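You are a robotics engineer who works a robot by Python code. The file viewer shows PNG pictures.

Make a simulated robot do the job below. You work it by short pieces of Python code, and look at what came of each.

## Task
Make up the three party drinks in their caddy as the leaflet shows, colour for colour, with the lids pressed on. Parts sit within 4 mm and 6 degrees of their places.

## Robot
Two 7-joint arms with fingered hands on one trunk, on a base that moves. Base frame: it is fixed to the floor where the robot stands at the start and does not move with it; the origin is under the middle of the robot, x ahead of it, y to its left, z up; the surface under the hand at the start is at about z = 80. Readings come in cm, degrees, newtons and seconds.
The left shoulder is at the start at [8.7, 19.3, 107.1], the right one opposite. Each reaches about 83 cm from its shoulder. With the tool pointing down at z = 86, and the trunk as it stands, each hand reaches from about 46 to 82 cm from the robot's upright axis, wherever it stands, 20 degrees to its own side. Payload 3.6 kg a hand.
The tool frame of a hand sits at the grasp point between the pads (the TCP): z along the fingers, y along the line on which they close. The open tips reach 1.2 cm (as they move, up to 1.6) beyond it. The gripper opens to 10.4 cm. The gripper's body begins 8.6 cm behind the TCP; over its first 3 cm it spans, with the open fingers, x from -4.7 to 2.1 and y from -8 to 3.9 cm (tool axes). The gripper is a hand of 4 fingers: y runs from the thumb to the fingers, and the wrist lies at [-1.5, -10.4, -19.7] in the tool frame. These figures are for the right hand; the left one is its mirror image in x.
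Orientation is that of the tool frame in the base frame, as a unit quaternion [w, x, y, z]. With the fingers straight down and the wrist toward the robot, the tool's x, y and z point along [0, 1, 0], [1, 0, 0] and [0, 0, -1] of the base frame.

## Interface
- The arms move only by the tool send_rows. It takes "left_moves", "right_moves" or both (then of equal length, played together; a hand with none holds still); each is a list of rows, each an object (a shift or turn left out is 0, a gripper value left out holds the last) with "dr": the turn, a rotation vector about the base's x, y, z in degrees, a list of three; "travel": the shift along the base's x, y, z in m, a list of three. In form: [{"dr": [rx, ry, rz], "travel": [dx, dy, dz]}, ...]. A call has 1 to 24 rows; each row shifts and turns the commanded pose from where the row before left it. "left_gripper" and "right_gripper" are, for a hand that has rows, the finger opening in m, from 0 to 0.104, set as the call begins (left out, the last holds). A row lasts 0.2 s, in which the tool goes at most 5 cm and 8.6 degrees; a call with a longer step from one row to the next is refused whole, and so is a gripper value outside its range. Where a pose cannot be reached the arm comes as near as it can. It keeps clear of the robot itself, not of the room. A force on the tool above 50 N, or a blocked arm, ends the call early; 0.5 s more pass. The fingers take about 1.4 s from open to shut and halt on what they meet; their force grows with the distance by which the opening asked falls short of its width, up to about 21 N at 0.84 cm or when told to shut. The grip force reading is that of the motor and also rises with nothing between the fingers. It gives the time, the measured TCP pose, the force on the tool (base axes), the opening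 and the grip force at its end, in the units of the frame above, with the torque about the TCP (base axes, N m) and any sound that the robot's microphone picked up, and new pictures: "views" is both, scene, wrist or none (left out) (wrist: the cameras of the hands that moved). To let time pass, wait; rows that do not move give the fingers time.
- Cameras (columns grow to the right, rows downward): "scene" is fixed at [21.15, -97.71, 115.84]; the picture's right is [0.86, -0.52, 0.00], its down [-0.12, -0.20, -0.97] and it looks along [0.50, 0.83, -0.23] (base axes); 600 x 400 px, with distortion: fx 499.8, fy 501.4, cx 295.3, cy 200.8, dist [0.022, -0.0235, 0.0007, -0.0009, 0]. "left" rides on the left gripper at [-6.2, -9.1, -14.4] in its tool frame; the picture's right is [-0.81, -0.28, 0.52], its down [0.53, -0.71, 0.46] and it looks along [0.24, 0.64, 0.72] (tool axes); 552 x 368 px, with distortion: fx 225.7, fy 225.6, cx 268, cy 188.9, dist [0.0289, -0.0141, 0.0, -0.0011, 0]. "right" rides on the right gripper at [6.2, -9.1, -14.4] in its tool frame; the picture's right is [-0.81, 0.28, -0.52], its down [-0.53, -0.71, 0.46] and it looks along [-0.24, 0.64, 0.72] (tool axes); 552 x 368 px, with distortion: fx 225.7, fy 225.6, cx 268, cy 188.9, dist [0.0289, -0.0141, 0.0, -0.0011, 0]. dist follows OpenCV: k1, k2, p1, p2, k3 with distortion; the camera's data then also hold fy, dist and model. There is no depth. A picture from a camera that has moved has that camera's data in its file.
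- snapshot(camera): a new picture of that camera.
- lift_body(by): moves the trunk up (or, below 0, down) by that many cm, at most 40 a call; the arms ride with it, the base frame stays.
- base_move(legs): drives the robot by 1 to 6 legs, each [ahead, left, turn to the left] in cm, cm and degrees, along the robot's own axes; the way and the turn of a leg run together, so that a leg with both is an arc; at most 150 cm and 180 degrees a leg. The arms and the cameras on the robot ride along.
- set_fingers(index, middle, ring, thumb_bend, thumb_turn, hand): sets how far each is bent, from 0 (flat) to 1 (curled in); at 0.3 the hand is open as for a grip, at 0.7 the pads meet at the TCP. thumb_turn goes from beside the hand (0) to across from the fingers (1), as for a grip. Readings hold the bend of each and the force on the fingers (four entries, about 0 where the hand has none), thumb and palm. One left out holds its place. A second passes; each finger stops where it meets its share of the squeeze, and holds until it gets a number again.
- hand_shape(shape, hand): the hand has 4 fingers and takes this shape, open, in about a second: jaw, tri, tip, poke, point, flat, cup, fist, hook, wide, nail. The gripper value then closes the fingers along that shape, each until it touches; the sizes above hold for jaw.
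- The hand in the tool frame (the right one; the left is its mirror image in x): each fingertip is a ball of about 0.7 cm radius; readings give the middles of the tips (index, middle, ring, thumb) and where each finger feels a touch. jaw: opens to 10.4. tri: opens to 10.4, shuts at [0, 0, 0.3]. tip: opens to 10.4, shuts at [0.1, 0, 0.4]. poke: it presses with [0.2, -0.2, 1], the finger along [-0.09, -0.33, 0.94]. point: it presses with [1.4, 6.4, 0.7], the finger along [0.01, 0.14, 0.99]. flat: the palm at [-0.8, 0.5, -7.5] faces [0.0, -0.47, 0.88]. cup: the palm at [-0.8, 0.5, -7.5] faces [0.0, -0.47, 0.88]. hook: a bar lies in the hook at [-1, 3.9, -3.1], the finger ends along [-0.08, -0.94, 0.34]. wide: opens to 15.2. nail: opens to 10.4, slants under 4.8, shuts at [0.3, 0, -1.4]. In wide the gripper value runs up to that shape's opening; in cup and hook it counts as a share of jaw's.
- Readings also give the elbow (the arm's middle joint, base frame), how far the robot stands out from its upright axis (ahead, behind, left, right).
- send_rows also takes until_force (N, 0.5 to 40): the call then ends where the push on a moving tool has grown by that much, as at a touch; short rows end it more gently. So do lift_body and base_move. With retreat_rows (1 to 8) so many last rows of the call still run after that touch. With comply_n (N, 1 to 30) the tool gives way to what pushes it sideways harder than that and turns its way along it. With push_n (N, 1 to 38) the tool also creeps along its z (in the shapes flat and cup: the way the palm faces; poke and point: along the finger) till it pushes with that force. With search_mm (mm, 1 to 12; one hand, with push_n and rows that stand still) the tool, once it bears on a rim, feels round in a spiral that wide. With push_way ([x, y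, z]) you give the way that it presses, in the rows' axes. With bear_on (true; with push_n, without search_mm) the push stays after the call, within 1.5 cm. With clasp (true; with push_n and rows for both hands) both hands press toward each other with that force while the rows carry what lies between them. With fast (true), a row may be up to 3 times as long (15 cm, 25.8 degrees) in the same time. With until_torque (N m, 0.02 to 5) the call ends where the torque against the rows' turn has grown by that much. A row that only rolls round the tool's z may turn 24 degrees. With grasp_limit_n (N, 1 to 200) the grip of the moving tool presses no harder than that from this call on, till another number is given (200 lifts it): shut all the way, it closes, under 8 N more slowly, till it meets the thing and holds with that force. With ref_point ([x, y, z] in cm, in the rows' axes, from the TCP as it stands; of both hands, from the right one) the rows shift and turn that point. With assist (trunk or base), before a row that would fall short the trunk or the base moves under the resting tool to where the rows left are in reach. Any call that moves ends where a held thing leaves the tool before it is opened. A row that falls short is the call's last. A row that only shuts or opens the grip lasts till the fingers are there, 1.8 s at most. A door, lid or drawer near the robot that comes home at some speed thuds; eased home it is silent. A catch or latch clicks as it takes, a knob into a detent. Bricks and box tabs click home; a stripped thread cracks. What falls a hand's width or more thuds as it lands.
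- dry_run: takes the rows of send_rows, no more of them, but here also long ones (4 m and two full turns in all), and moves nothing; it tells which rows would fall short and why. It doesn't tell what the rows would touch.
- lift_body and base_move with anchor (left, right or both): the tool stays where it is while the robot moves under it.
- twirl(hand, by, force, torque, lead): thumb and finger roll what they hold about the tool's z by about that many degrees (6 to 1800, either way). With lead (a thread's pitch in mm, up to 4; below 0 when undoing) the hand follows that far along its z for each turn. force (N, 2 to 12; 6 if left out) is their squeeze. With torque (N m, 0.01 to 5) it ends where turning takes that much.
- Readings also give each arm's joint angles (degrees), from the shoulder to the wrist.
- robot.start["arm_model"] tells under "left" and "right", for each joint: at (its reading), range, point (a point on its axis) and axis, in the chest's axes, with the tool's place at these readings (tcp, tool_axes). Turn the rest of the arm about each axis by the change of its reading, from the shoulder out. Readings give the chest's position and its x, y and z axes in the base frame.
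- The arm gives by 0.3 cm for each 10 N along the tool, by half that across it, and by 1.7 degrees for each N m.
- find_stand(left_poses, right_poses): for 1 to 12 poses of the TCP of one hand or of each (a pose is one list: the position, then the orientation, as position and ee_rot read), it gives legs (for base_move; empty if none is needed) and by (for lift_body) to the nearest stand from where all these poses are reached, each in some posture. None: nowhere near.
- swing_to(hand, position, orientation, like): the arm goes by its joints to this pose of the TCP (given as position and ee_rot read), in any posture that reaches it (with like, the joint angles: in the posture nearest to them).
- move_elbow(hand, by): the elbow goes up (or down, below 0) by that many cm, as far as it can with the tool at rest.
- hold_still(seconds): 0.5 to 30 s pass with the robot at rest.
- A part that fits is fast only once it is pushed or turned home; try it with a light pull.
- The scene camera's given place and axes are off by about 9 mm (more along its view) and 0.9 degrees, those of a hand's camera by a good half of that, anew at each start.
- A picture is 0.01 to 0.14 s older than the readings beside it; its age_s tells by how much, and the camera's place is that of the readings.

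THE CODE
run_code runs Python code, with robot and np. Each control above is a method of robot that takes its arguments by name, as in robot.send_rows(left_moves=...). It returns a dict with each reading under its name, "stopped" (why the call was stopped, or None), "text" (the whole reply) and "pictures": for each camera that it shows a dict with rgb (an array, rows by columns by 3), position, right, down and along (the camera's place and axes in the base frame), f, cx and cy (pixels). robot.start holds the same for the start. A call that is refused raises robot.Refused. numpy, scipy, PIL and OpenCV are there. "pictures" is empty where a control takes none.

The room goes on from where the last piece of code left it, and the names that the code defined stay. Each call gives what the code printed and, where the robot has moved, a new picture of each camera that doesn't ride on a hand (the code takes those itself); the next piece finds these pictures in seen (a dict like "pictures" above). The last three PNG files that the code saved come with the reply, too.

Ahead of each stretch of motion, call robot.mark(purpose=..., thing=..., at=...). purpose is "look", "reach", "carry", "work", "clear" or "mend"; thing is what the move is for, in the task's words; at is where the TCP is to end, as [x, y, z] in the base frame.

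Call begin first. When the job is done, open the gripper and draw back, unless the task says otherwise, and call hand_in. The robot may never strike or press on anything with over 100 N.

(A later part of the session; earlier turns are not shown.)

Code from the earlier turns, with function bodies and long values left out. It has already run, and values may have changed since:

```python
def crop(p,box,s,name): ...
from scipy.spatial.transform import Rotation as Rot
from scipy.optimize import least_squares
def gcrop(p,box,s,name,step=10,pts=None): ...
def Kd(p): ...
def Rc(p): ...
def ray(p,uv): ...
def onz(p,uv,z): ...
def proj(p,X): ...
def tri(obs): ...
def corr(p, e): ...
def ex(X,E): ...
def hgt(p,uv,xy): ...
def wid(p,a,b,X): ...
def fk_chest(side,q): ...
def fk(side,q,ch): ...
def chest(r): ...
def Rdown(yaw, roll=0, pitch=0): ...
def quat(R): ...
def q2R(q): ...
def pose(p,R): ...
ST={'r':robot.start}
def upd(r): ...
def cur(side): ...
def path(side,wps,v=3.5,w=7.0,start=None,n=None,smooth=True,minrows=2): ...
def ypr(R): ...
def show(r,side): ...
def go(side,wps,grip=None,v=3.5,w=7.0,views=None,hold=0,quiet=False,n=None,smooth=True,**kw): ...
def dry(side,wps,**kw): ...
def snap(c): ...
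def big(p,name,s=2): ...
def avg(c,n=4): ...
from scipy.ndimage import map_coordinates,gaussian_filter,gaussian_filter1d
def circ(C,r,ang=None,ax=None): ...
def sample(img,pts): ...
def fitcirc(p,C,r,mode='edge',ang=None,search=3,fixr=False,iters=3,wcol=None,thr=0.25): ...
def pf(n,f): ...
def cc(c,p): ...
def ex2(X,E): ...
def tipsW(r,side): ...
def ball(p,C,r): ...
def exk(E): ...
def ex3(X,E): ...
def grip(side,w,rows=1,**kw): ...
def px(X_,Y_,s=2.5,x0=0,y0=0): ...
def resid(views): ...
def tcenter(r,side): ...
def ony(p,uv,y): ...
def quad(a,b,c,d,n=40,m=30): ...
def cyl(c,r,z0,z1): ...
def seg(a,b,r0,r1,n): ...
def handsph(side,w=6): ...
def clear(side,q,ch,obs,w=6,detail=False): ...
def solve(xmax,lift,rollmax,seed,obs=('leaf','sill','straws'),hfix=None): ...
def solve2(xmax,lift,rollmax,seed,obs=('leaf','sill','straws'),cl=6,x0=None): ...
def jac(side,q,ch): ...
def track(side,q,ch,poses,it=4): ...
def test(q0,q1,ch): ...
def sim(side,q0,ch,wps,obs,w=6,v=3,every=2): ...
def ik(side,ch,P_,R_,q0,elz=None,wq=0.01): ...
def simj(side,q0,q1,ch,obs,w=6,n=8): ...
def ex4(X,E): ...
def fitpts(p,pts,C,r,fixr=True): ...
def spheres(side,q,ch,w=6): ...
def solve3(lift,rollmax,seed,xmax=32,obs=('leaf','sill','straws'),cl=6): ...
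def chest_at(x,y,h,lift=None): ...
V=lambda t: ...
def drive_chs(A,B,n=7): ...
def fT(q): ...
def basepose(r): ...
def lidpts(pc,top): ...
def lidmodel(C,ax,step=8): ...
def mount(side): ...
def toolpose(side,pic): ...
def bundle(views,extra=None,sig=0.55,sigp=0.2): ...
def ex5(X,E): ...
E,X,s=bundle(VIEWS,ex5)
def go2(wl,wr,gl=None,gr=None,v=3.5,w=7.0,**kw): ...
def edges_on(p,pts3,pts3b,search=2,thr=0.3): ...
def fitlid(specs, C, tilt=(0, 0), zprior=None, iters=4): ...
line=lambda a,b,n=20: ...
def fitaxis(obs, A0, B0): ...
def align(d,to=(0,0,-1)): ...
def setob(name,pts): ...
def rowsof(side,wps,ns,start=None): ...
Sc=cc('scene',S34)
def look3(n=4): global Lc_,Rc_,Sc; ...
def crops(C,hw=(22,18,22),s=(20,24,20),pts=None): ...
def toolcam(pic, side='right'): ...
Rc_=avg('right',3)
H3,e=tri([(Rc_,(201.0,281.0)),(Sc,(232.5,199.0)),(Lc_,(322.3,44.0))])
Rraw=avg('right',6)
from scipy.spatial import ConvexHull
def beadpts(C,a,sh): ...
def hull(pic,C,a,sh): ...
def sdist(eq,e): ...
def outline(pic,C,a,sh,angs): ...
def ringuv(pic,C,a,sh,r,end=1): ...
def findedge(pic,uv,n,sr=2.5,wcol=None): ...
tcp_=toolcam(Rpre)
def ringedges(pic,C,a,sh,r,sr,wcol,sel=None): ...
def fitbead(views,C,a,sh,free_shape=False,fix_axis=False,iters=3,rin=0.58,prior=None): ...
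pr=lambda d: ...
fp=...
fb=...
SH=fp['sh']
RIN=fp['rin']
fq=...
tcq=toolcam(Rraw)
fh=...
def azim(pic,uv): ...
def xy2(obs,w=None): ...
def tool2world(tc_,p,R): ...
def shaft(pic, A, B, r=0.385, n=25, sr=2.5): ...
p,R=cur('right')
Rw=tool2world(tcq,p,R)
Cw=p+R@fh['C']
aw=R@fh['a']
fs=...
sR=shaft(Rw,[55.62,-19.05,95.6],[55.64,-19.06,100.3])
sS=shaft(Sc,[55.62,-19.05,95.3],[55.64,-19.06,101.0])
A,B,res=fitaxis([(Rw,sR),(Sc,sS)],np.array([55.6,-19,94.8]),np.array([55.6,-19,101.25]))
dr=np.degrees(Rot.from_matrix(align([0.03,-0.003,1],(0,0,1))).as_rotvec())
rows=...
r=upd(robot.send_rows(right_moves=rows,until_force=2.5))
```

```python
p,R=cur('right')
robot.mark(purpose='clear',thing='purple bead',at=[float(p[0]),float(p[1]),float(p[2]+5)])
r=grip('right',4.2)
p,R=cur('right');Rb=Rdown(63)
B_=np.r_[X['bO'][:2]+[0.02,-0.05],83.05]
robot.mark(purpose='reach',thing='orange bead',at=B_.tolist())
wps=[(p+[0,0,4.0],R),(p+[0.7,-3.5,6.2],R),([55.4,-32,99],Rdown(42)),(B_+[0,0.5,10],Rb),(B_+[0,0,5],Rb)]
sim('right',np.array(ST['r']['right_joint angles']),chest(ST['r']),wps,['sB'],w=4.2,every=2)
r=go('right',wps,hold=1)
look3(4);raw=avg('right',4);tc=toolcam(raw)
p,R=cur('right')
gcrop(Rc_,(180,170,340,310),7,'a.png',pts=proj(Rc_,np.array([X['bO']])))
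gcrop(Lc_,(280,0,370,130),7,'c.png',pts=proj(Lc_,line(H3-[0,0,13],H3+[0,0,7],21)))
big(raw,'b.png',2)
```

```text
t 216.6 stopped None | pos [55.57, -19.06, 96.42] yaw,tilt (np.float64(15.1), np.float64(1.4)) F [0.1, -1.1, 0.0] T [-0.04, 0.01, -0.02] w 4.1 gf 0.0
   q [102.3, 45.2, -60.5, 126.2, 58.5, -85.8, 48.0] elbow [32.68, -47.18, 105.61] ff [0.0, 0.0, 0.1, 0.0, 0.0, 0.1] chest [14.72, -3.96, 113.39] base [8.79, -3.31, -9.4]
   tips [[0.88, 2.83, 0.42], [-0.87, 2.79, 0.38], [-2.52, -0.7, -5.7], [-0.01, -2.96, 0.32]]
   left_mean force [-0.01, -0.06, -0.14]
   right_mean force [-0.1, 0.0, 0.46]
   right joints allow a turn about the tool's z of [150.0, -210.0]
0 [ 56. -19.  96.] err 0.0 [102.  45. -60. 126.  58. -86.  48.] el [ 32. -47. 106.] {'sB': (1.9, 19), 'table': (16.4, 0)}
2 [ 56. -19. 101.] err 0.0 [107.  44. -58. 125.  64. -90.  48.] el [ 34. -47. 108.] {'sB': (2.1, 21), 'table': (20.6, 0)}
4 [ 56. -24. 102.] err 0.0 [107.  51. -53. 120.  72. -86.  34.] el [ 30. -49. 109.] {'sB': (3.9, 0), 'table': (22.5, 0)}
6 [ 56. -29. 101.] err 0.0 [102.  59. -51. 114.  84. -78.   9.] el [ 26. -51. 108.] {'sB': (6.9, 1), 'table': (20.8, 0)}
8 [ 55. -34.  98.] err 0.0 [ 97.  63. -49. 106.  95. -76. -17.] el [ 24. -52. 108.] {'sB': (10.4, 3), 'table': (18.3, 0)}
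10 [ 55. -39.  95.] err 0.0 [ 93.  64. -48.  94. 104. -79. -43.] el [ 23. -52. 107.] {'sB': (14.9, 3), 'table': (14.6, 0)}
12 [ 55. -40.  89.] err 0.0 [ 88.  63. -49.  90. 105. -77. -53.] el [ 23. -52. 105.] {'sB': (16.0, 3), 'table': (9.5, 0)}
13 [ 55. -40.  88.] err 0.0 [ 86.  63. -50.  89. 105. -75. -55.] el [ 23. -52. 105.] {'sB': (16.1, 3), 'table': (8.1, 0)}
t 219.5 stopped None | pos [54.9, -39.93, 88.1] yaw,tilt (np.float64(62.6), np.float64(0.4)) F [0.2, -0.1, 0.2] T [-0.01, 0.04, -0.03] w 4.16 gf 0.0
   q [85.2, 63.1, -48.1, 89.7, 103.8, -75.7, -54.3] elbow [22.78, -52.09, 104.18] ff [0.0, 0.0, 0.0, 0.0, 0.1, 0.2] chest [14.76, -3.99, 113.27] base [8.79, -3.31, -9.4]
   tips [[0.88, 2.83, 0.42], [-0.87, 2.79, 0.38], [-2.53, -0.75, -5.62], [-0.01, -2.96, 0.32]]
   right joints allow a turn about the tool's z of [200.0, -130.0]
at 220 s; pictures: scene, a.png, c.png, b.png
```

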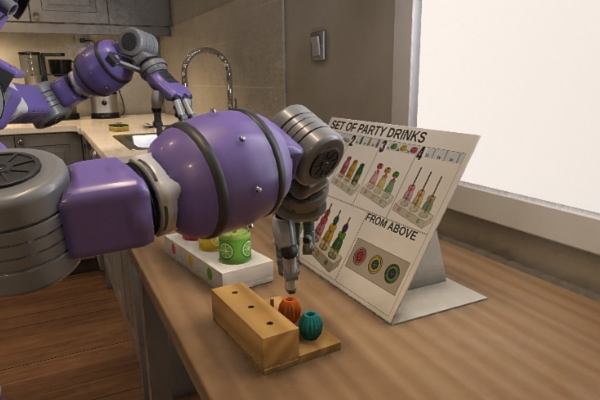

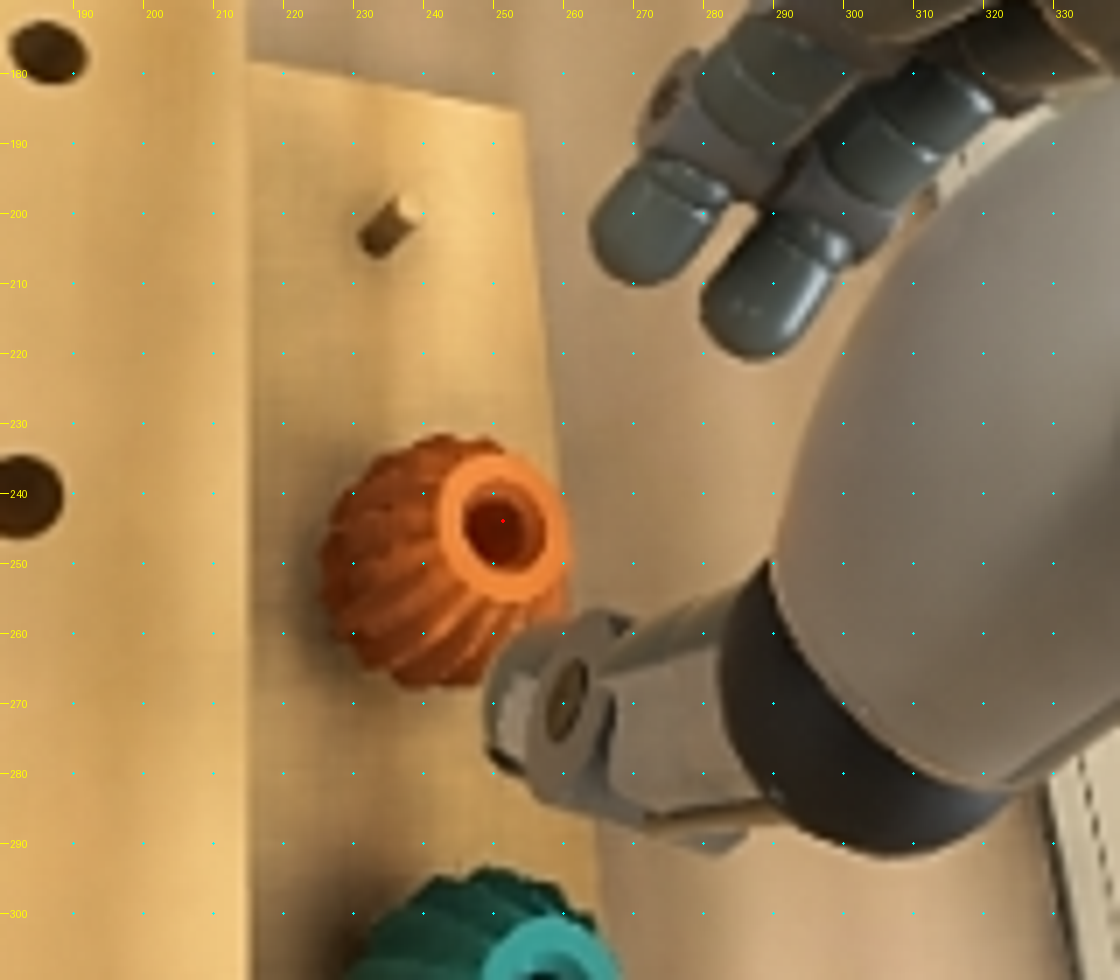

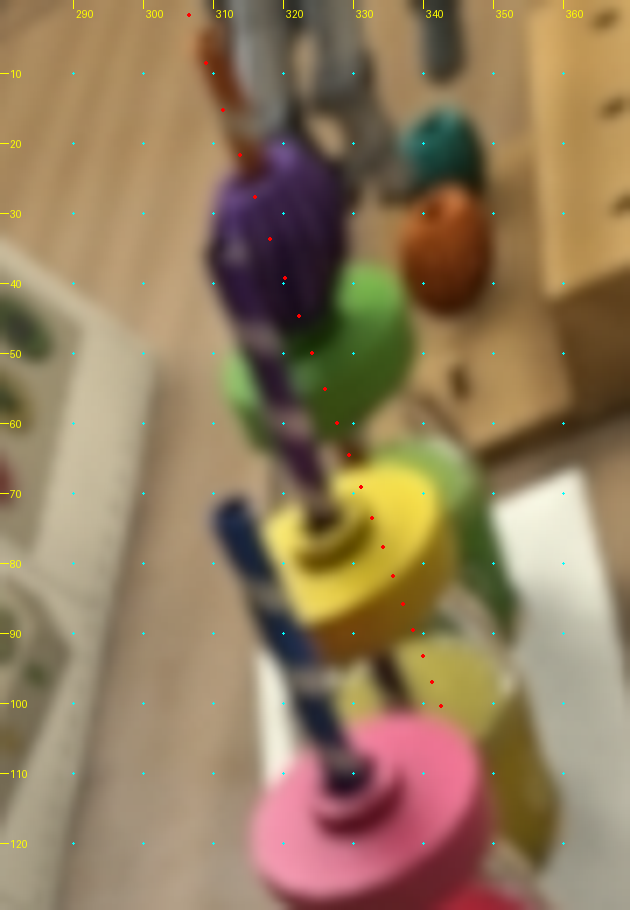

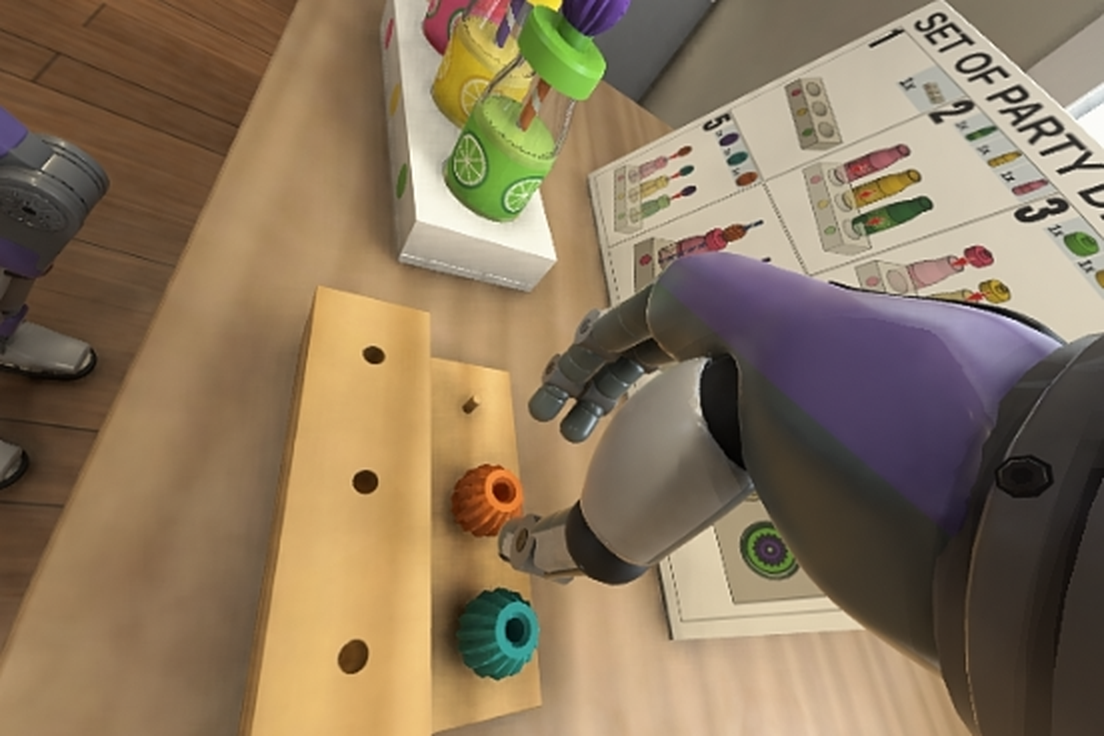

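```python
p,R=cur('right')
t=onz(tc,(251.4,244.7),p[2]-84.6);print(t)
d=R@np.array([t[0]-0.1,t[1]-0.13,0]);print(d)
dz=83.17-p[2]
rows=[{'travel':[d[0]/200,d[1]/200,-0.006]},{'travel':[d[0]/200,d[1]/200,-0.008]}]+[{'travel':[0,0,(dz+1.4)/400]}]*4
r=upd(robot.send_rows(right_moves=rows,right_gripper=0.038,until_force=3));show(r,'right')
Rpre=avg('right',4);tcp_=toolcam(Rpre);p,R=cur('right')
zc=p[2]-82.9
fq=fitbead([(tcp_,np.r_[np.arange(60,285,4)],True,1)],[0.1,0.13,zc],[0,0,-1],SH,rin=RIN,prior=lambda C,a,sh:[(C[2]-zc)*100]);pr(fq)
gcrop(tcp_,(225,185,325,295),9,'a.png',step=5,pts=np.r_[outline(tcp_,fq['C'],fq['a'],SH,np.arange(0,360,5))[0],ringuv(tcp_,fq['C'],fq['a'],SH,RIN)])
```

```text
[0.16 0.08 3.5 ]
[-0.07 -0.02 -0.  ]
t 221.9 stopped None | pos [54.8, -40.0, 83.09] yaw,tilt (np.float64(62.6), np.float64(0.4)) F [-0.1, 0.4, 0.8] T [0.01, 0.03, 0.03] w 3.8 gf 0.1
   q [81.0, 62.4, -50.7, 87.6, 103.3, -70.1, -58.7] elbow [22.51, -51.73, 102.92] ff [0.1, 0.0, 0.0, 0.1, 0.0, 0.0] chest [14.76, -4.0, 113.29] base [8.79, -3.31, -9.4]
   tips [[0.96, 2.57, 0.43], [-0.89, 2.58, 0.45], [-2.52, -0.72, -5.5], [-0.07, -2.7, 0.33]]
   right joints allow a turn about the tool's z of [200.0, -130.0]
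{'C': [0.116, 0.227, 0.191], 'a': [-0.006, -0.0, -1.0], 'sh': [3.408, 1.643, 0.971, 2.008], 'rin': 0.605, 'res': 0.176}
at 222 s; pictures: scene, a.png
```

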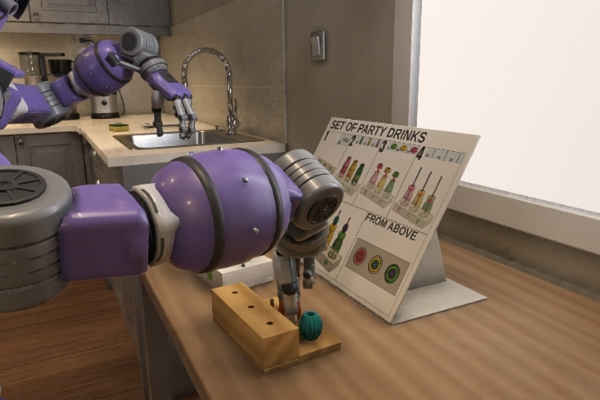

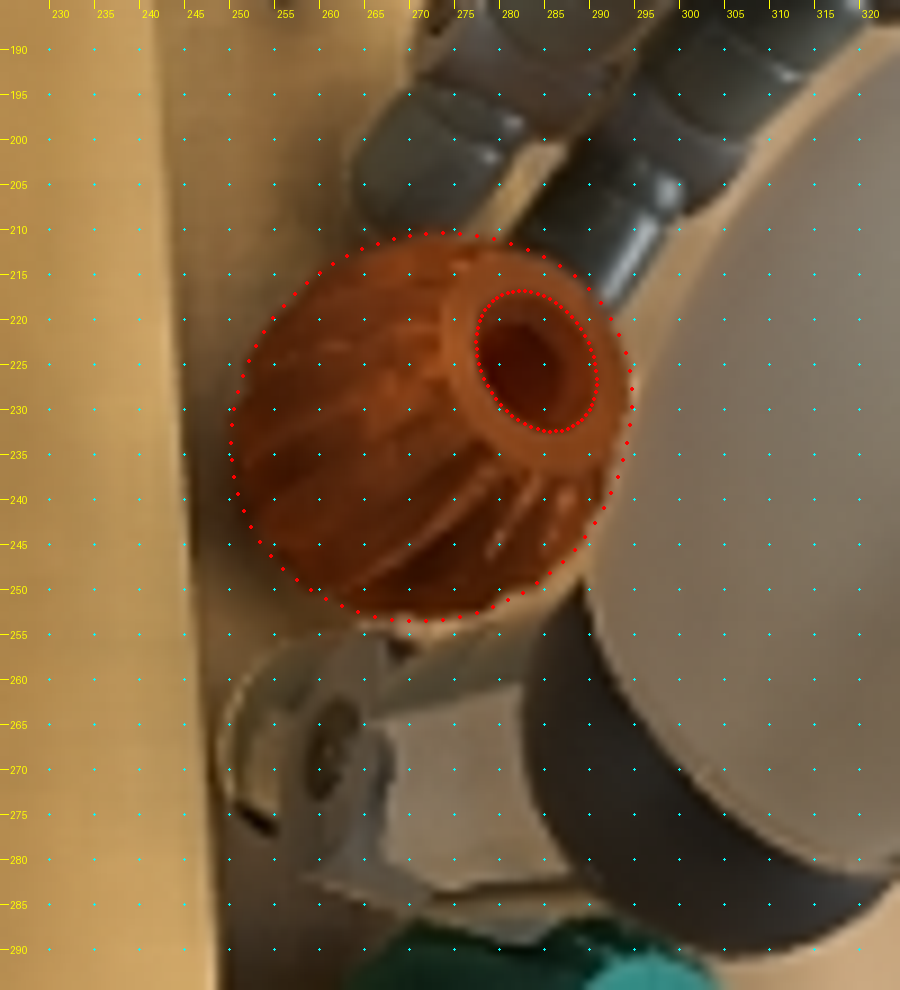

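```python
r=grip('right',0,grasp_limit_n=6)
ff=r['right_finger forces']
if min(ff[0],ff[1])>0.8 and ff[4]>2.5:
    p,R=cur('right')
    Rp=Rdown(25);Tg=np.array([54.36,-2.70,101.25])
    bT=np.array([0.0,0.15,1.9])
    Ph=Tg+[0,0,1.0]-Rp@bT
    robot.mark(purpose='carry',thing='orange bead',at=[float(Ph[0]),float(Ph[1]),96.7])
    wps=[(p+[0,0,4.5],R),([55.0,-35,98],Rdown(45)),([54.8,-25,105],Rdown(30)),(Ph+[0.2,-6,0.9],Rp),(Ph,Rp)]
    sim('right',np.array(ST['r']['right_joint angles']),chest(ST['r']),wps,['sB'],w=3,every=2)
    r=go('right',wps,v=3.3,hold=1)
    look3(6);Rraw=avg('right',6)
    p,R=cur('right')
    gcrop(Rraw,(215,195,310,290),11,'a.png',step=5)
    gcrop(Sc,(170,120,225,205),12,'b.png',step=5)
    gcrop(Lc_,(270,15,350,125),10,'c.png',step=5)
```

```text
t 223.2 stopped None | pos [54.81, -39.98, 83.12] yaw,tilt (np.float64(62.6), np.float64(0.4)) F [-0.1, -0.3, 0.1] T [0.06, -0.01, -0.04] w 2.59 gf 5.8
   q [81.0, 62.4, -50.7, 87.6, 103.3, -70.1, -58.6] elbow [22.51, -51.73, 102.92] ff [3.1, 2.4, 0.0, 0.0, 5.3, 0.0] chest [14.77, -3.99, 113.29] base [8.79, -3.31, -9.4]
   tips [[0.93, 2.05, 0.47], [-0.9, 2.0, 0.28], [-2.47, -0.68, -5.83], [-0.01, -2.14, 0.29]]
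   left_mean force [-0.2, 0.08, 0.18]
   right_mean force [0.08, 0.08, 0.12]
   right_touch [[0.78, 1.49, 0.24], [-0.62, 1.51, 0.22], None, [0.08, -1.47, 0.17]]
   right joints allow a turn about the tool's z of [200.0, -130.0]
0 [ 55. -40.  83.] err 0.0 [ 81.  62. -51.  88. 103. -70. -59.] el [ 22. -52. 103.] {'sB': (16.8, 3), 'table': (3.2, 0)}
2 [ 55. -40.  88.] err 0.0 [ 85.  64. -49.  90. 104. -74. -55.] el [ 22. -52. 104.] {'sB': (16.8, 3), 'table': (7.7, 0)}
4 [ 55. -38.  93.] err 0.0 [ 91.  66. -48.  98. 101. -74. -37.] el [ 22. -53. 106.] {'sB': (15.2, 3), 'table': (13.4, 0)}
6 [ 55. -35.  98.] err 0.0 [ 97.  65. -48. 106.  96. -76. -17.] el [ 23. -53. 108.] {'sB': (12.0, 3), 'table': (18.4, 0)}
8 [ 55. -30. 103.] err 0.0 [104.  60. -49. 112.  90. -81.   2.] el [ 26. -52. 109.] {'sB': (8.6, 0), 'table': (22.6, 22)}
10 [ 55. -25. 105.] err 0.0 [110.  53. -51. 117.  84. -85.  21.] el [ 30. -50. 110.] {'sB': (4.6, 0), 'table': (23.1, 34)}
12 [ 55. -19. 105.] err 0.0 [113.  45. -55. 120.  78. -88.  33.] el [ 33. -47. 111.] {'sB': (3.1, 8), 'table': (23.2, 34)}
14 [ 55. -13. 105.] err 0.0 [116.  35. -59. 120.  73. -91.  44.] el [ 37. -43. 111.] {'sB': (3.1, 0), 'table': (23.4, 34)}
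16 [ 54.  -7. 105.] err 0.0 [119.  24. -62. 118.  69. -93.  53.] el [ 41. -38. 112.] {'sB': (3.9, 0), 'table': (23.6, 34)}
18 [ 54.  -3. 104.] err 0.0 [119.  17. -65. 115.  66. -94.  57.] el [ 42. -35. 112.] {'sB': (2.7, 0), 'table': (23.6, 34)}
t 227.0 stopped None | pos [54.34, -2.72, 104.24] yaw,tilt (np.float64(25.2), np.float64(0.3)) F [0.3, 0.3, 0.6] T [-0.03, 0.04, 0.01] w 2.74 gf 6.1
   q [118.7, 17.0, -64.8, 114.9, 65.5, -94.0, 56.3] elbow [42.44, -34.98, 112.27] ff [3.8, 1.5, 0.0, 0.1, 5.5, 0.1] chest [14.71, -3.82, 113.38] base [8.79, -3.31, -9.4]
   tips [[0.93, 2.05, 0.47], [-0.92, 1.91, 0.24], [-2.43, -0.45, -6.49], [-0.01, -2.14, 0.29]]
   right_touch [[0.81, 1.49, 0.3], [-0.59, 1.37, 0.2], None, [0.1, -1.58, 0.21]]
   right joints allow a turn about the tool's z of [150.0, -170.0]
at 227 s; pictures: scene, a.png, b.png, c.png
```

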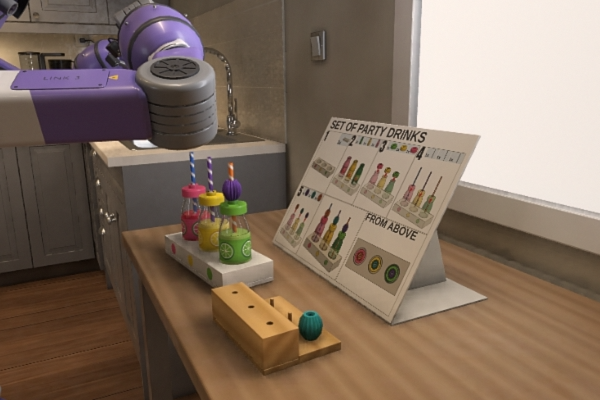

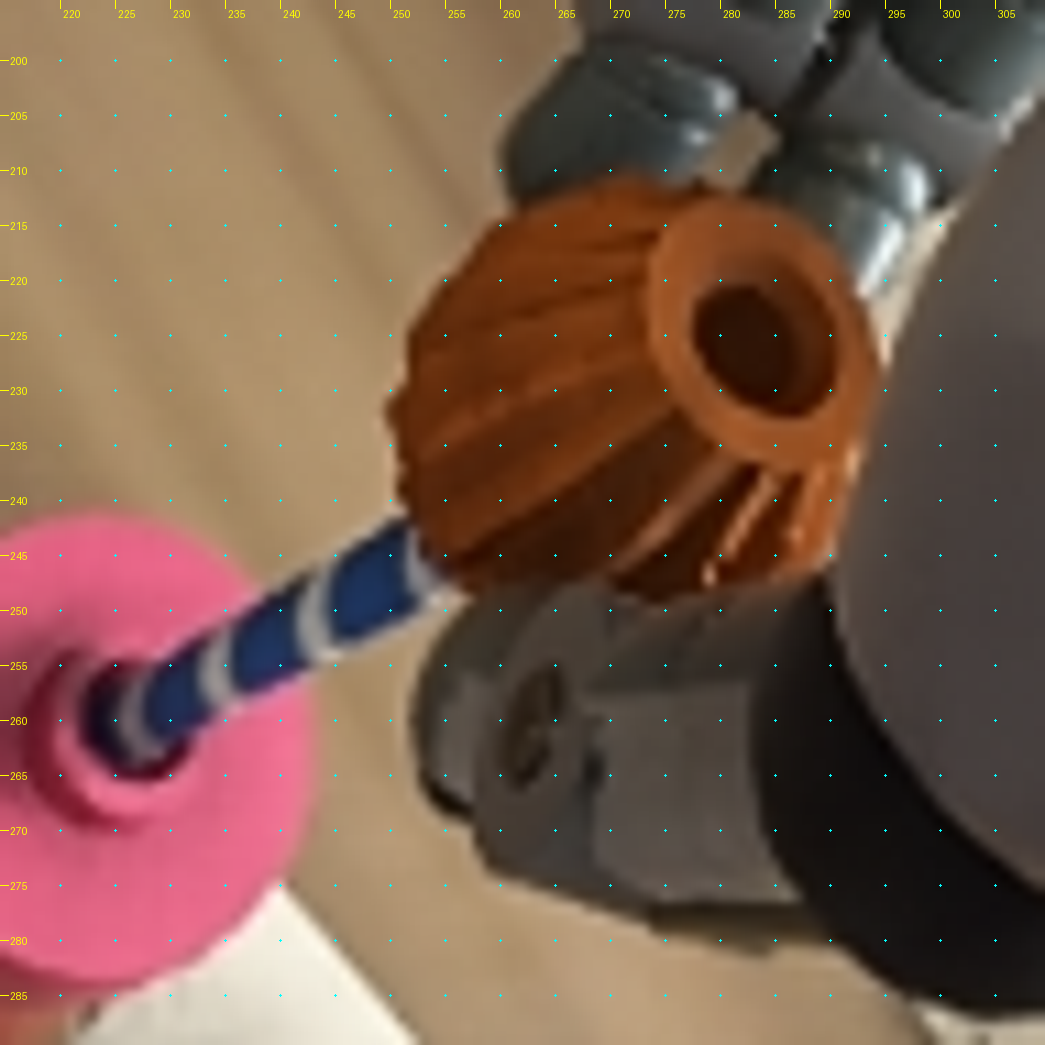

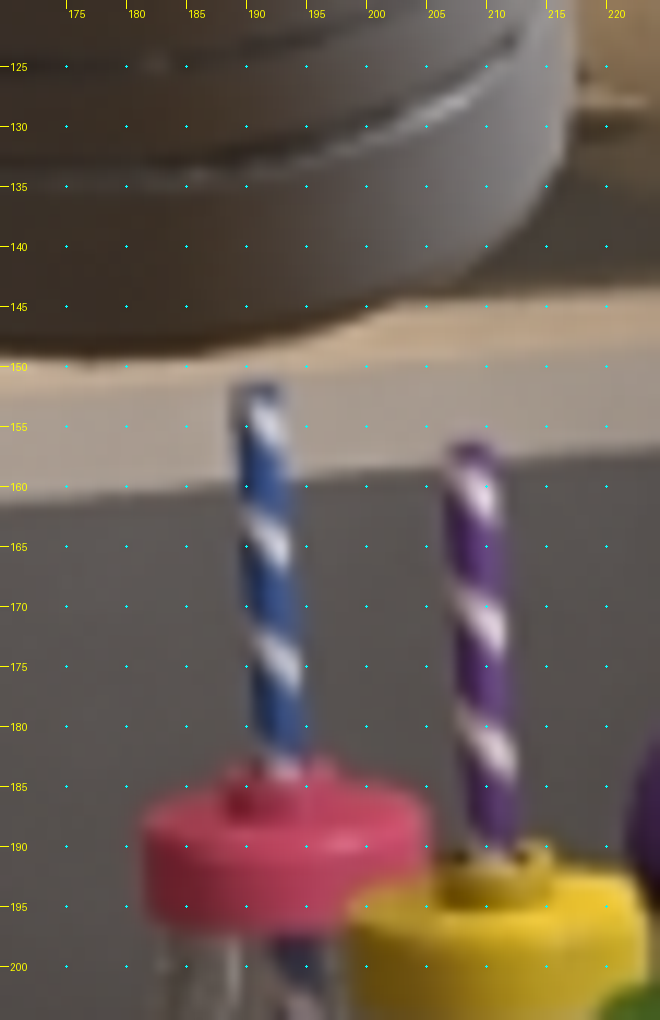

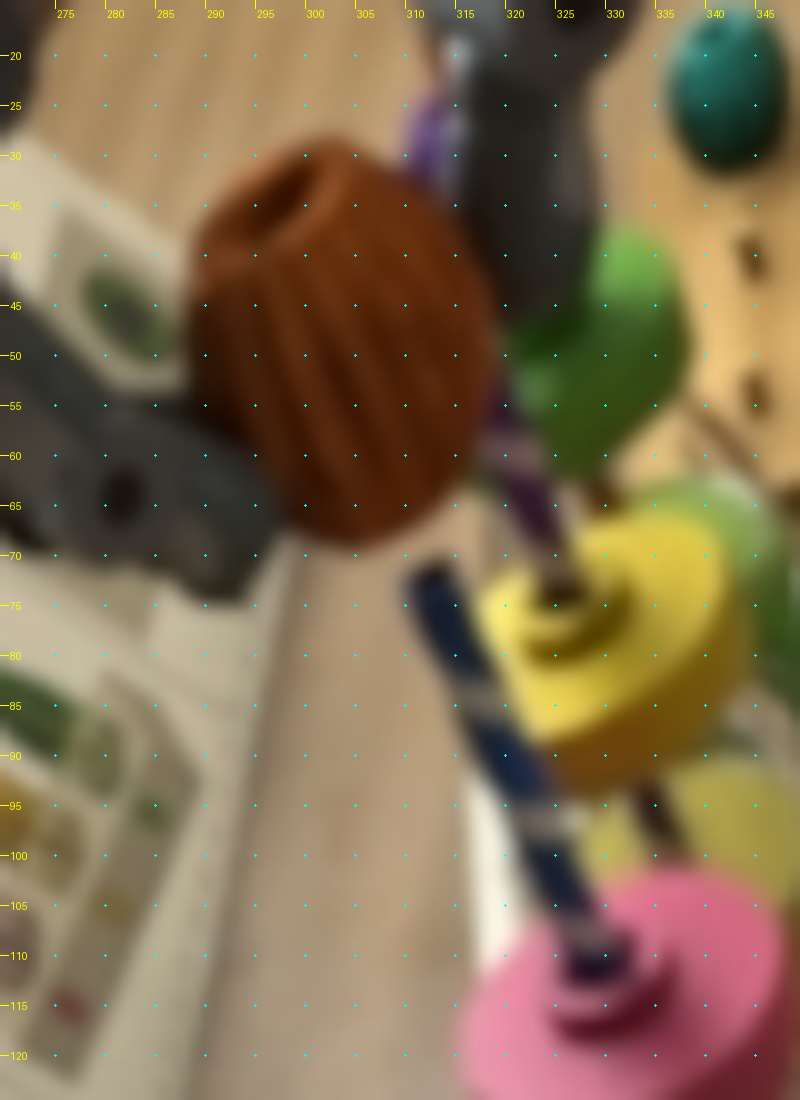

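```python
def beadoffset(Rraw,Lpic,Spic,hole,zc,Langs,Sangs=None,ztopL=101.0):
    p,R=cur('right');tcq=toolcam(Rraw);Rw=tool2world(tcq,p,R)
    fh=fitbead([(tcq,np.r_[np.arange(140,245,3),np.arange(276,284,3)],True,1)],[0.12,0.2,zc],[0,0,-1],SH,rin=RIN,prior=lambda C,a,sh:[(C[2]-zc)*100]);pr(fh)
    Cw=p+R@fh['C'];aw=R@fh['a'];print('right cam',Cw,aw.round(3))
    hole=np.array(hole,float);out={}
    sR=shaft(Rw,np.r_[hole,95.6],np.r_[hole,100.3])
    ims=[gcrop(Rw,(215,195,310,290),11,'a.png',step=5,pts=np.r_[sR,proj(Rw,line(Cw+2*aw,Cw-9*aw,12)),ringuv(tcq,fh['C'],fh['a'],SH,RIN)])]
    for nm,pic,angs,fn in (('L',Lpic,Langs,'c.png'),('S',Spic,Sangs,'b.png')):
        if angs is None: continue
        v=Cw-np.array(pic['position']);v[2]=0;v/=np.linalg.norm(v)
        fs=fitbead([(pic,angs,False,1)],Cw,aw,SH,prior=lambda C,a,sh:[((C-Cw)@v)*100,((a/a[2]-aw/aw[2])@v)*300]);pr(fs)
        s2=shaft(pic,np.r_[hole,96.3],np.r_[hole,ztopL])
        A,B,res=fitaxis([(Rw,sR),(pic,s2)],np.r_[hole,94.8],np.r_[hole,101.25])
        Cb=xy2([(Rw,proj(Rw,Cw)[0]),(pic,proj(pic,fs['C'])[0])])
        print(nm,'straw',A,B,'bead',Cb,'move',B[:2]-Cb,'res',np.abs(res).max())
        u,v_=proj(pic,Cw-[0,0,3])[0].round().astype(int);h=50 if nm=='L' else 35
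        gcrop(pic,(u-h,max(0,v_-h),u+h,v_+h+10),900/(2*h+10),fn,step=10,pts=np.r_[s2,outline(pic,fs['C'],fs['a'],SH,np.arange(0,360,8))[0]])
        out[nm]=(B[:2]-Cb,fs)
    return aw,out
aw,out=beadoffset(Rraw,Lc_,Sc,[54.36,-2.7],0.19,np.r_[np.arange(30,105,3),np.arange(175,290,3)])
```

```text
{'C': [0.11, 0.188, 0.19], 'a': [-0.006, 0.011, -1.0], 'sh': [3.408, 1.643, 0.971, 2.008], 'rin': 0.605, 'res': 0.189}
right cam [ 54.46  -2.54 104.05] [ 0.01 -0.01  1.  ]
{'C': [54.231, -2.611, 104.119], 'a': [-0.195, -0.069, 0.978], 'sh': [3.408, 1.643, 0.971, 2.008], 'rin': 0.58, 'res': 0.603}
L straw [54.25 -2.56 94.8 ] [ 54.15  -2.59 101.25] bead [54.2 -2.5] move [-0.04 -0.1 ] res 0.14
at 227 s; pictures: a.png, c.png
```

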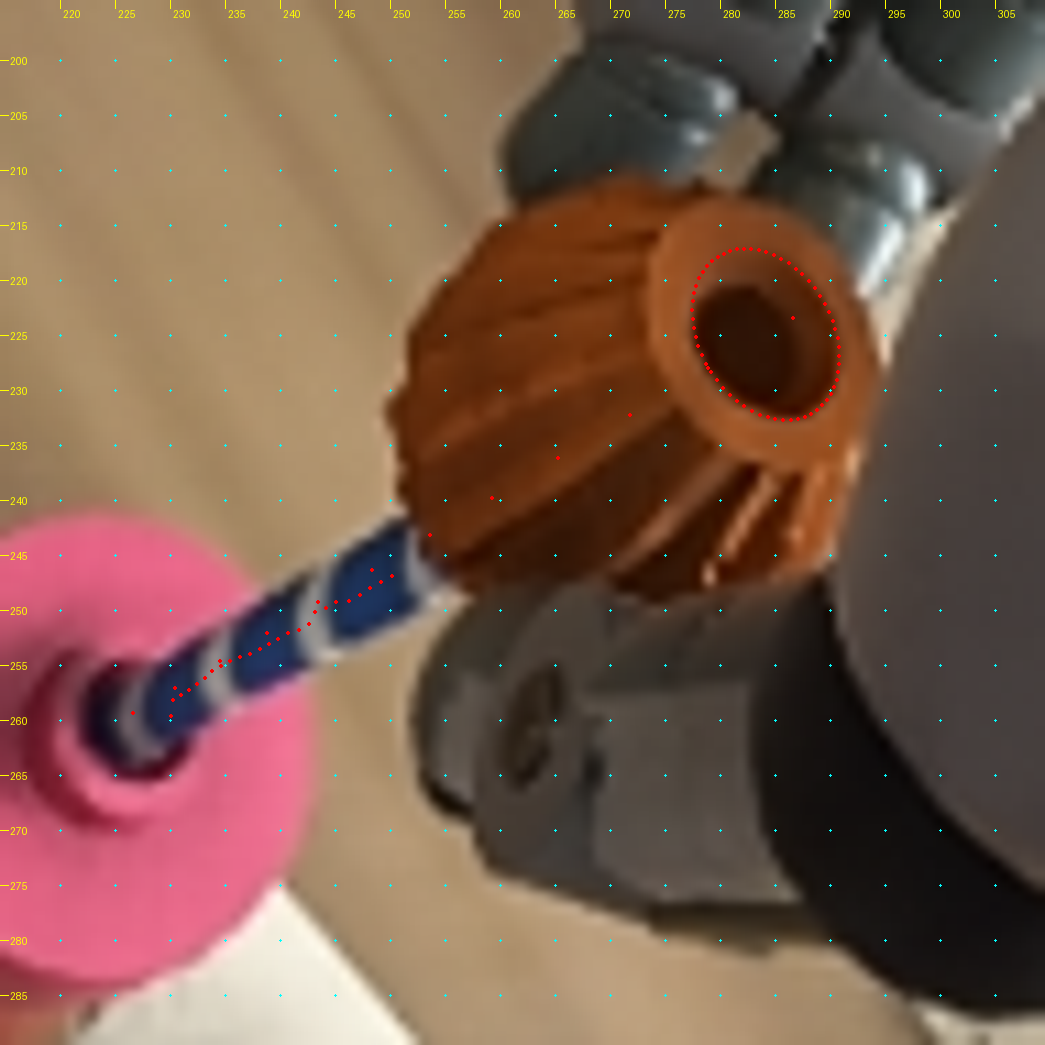

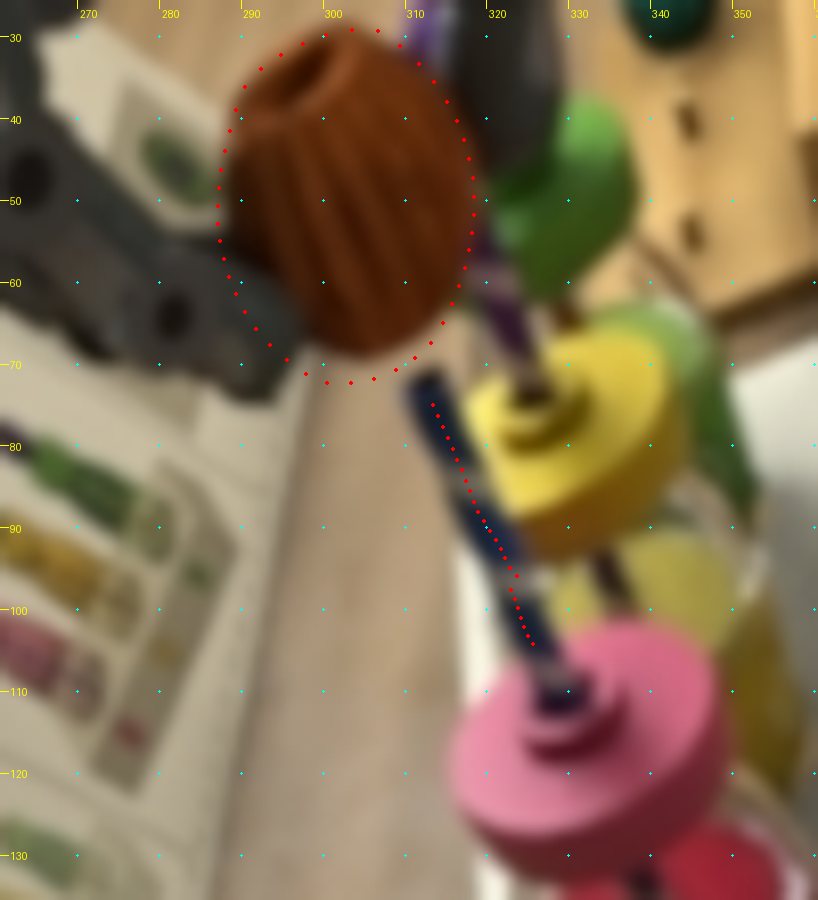

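```python
p,R=cur('right');tcq=toolcam(Rraw);Rw=tool2world(tcq,p,R)
Cw=np.array([54.46,-2.54,104.05]);v=Cw-np.array(Lc_['position']);v[2]=0;v/=np.linalg.norm(v);print(Lc_['position'],v)
C0=hgt(Lc_,(303.3,49),Cw[:2]);print(C0)
for fx in (True,False):
    fs=fitbead([(Lc_,np.r_[np.arange(-20,105,3),np.arange(175,285,3)],False,1)],C0,aw,SH*[0.97,0.97,0.97,1],fix_axis=fx,prior=lambda C,a,sh:[((C-Cw)@v)*100,((a/a[2]-aw/aw[2])@v)*300]);pr(fs)
    Cb=xy2([(Rw,proj(Rw,Cw)[0]),(Lc_,proj(Lc_,fs['C'])[0])]);print('bead',Cb)
print('top hole',xy2([(Rw,(284.1,224.9)),(Lc_,(297,35.3))]))
sR=shaft(Rw,[54.3,-2.6,95.6],[54.3,-2.6,100.3])
A,B,res=fitaxis([(Rw,sR),(Lc_,[(312.2,73.3),(315.5,80.5),(327.3,105),(328.8,109)]*5)],np.array([54.3,-2.6,94.8]),np.array([54.3,-2.6,101.25]));print(A,B)
gcrop(Lc_,(270,15,350,125),10,'c.png',step=5,pts=np.r_[outline(Lc_,fs['C'],fs['a'],fs['sh'],np.arange(0,360,8))[0],proj(Lc_,line(A,A+(B-A)*1.9,20))])
```

```text
[ 47.    21.88 117.31] [ 0.29 -0.96  0.  ]
[ 54.07  -2.65 104.33]
{'C': [54.087, -2.655, 104.224], 'a': [0.015, -0.005, 1.0], 'sh': [3.306, 1.594, 0.941, 2.008], 'rin': 0.58, 'res': 0.296}
bead [54.03 -2.47]
{'C': [54.081, -2.656, 104.218], 'a': [0.039, 0.003, 0.999], 'sh': [3.306, 1.594, 0.941, 2.008], 'rin': 0.58, 'res': 0.3}
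bead [54.03 -2.47]
top hole [54.05 -2.48]
[54.11 -2.56 94.8 ] [ 54.23  -2.59 101.25]
at 227 s; pictures: c.png
```

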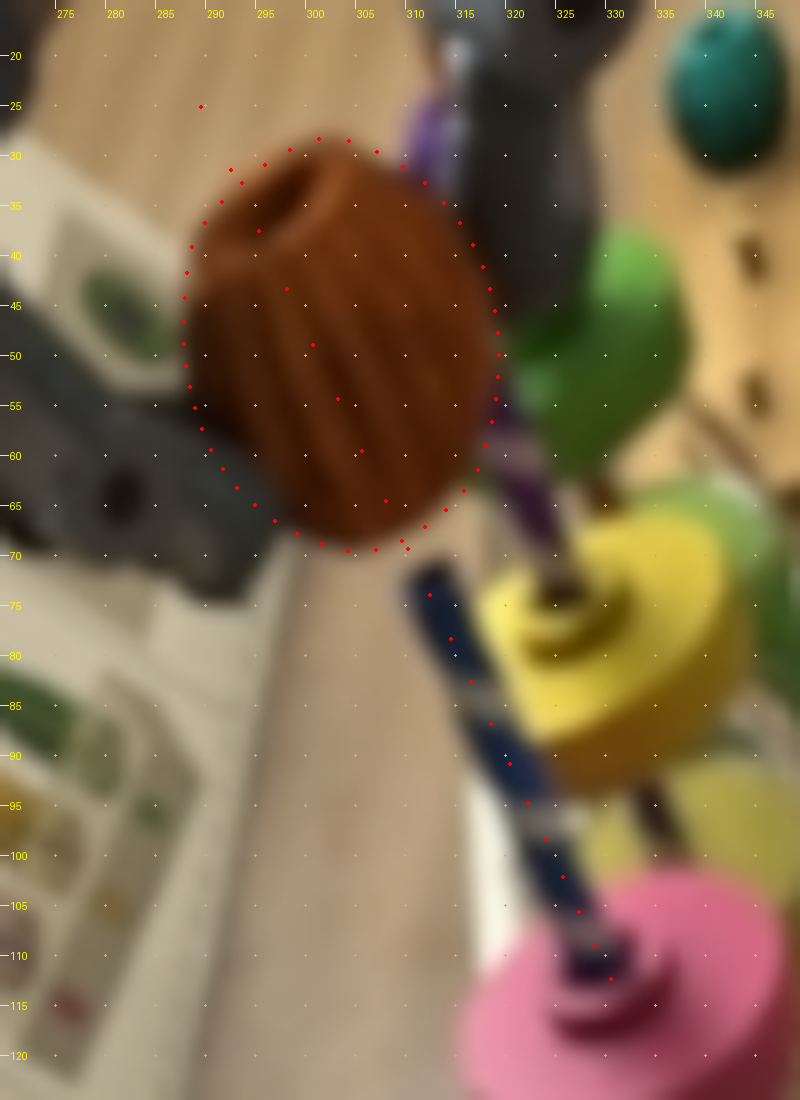

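```python
fl=fitcirc(Rw,[54.4,-2.65,94.1],2.25,ang=np.arange(0,360,4),fixr=False);print(fl['C'],fl['r'],fl['res'],fl['n'])
print(onz(Rw,(226.7,259.7),94.82),Cw)
print('tool frame hole now',onz(tcq,(226.7,259.7),p[2]-94.82),'bead',[0.11,0.188])
print('purple case hole',onz(tcq,(227.2,260.6),104.28-94.82),'bead',[0.084,0.207],'move made (tool)',Rdown(15).T@[0.03,-0.16,0])
print(xy2([(Rw,(226.7,259.7)),(Sc,(193,183.8))]),xy2([(Rw,(226.7,259.7)),(Lc_,(329.2,110.8))]))
print('straw top by scene+right',fitaxis([(Rw,sR),(Sc,shaft(Sc,[54.33,-2.68,95.3],[54.33,-2.68,101]))],np.array([54.3,-2.6,94.8]),np.array([54.3,-2.6,101.25]))[:2])
# left camera's own lean error: the purple straw (plumb by scene+right) as seen by left
print(hgt(Lc_,(311,35.5),[54.89,-10.8]),hgt(Lc_,(326,73.9),[54.89,-10.8]),hgt(Lc_,(312.2,73.3),[54.3,-2.6]),hgt(Lc_,(329.2,110.8),[54.3,-2.6]))
gcrop(Rw,(195,225,275,295),12,'a.png',step=5,pts=fl['e'])
```

```text
[54.45 -2.6  94.1 ] 2.2685807910681364 0.1047341542675943 89
[54.42 -2.55 94.82] [ 54.46  -2.54 104.05]
tool frame hole now [0.08 0.15 9.42] bead [0.11, 0.188]
purple case hole [-0.03  0.1   9.46] bead [0.084, 0.207] move made (tool) [-0.16 -0.01  0.  ]
[54.45 -2.56] [54.17 -2.51]
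straw top by scene+right (array([54.49, -2.63, 94.8 ]), array([ 54.39,  -2.62, 101.25]))
[ 54.81 -10.82 101.19] [ 54.81 -10.82  94.96] [ 54.24  -2.62 101.33] [54.21 -2.63 95.1 ]
at 227 s; pictures: a.png
```

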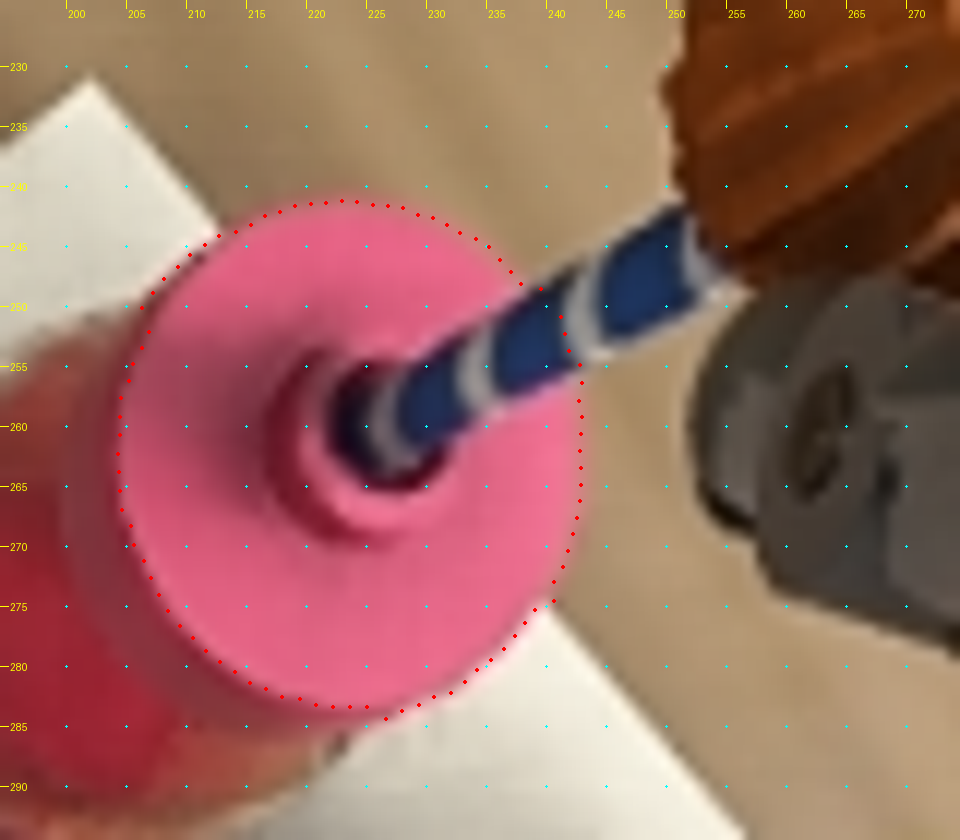

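```python
dr=np.degrees(Rot.from_matrix(align([0.012,-0.003,1],(0,0,1))).as_rotvec());print(dr)
rows=[{'travel':[0.001,-0.0009,-0.003],'dr':dr.tolist()},{'travel':[0,0,-0.005]},{'travel':[0,0,-0.004]},{'travel':[0,0,-0.003]},{'travel':[0,0,-0.004]}]+[{'travel':[0,0,-0.009]}]*6+[{'travel':[0,0,-0.0015]}]*6
r=upd(robot.send_rows(right_moves=rows,until_force=2.5));show(r,'right')
look3(4)
gcrop(Rc_,(215,180,330,290),9,'a.png',step=10)
gcrop(Sc,(165,130,255,260),7,'b.png')
gcrop(Lc_,(280,20,380,160),7,'c.png')
```

```text
[-0.17 -0.69  0.  ]
t 231.6 stopped stopped in row 16 (right hand): the force on the tool changed by as much as was asked; the commanded pose now lies on the row's line, as far along as the tool got | pos [54.4, -2.83, 96.4] yaw,tilt (np.float64(25.3), np.float64(0.5)) F [-0.7, 0.4, 0.9] T [-0.01, 0.05, 0.0] w 2.79 gf 6.7
   q [110.6, 19.6, -72.0, 118.9, 55.2, -88.4, 58.0] elbow [41.62, -35.94, 107.42] ff [3.9, 1.7, 0.0, 0.0, 5.6, 0.0] chest [14.74, -4.0, 113.32] base [8.79, -3.31, -9.4]
   tips [[0.93, 2.05, 0.47], [-0.92, 1.91, 0.24], [-2.43, -0.45, -6.49], [-0.01, -2.09, 0.21]]
   right_touch [[0.77, 1.59, 0.36], [-0.59, 1.46, 0.24], None, [0.11, -1.63, 0.09]]
   right joints allow a turn about the tool's z of [140.0, -200.0]
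   stopped in row 16 (right hand) the force on the tool changed by as much as was asked; the commanded pose now lies on the row's line, as far along as the tool got
at 232 s; pictures: scene, a.png, b.png, c.png
```

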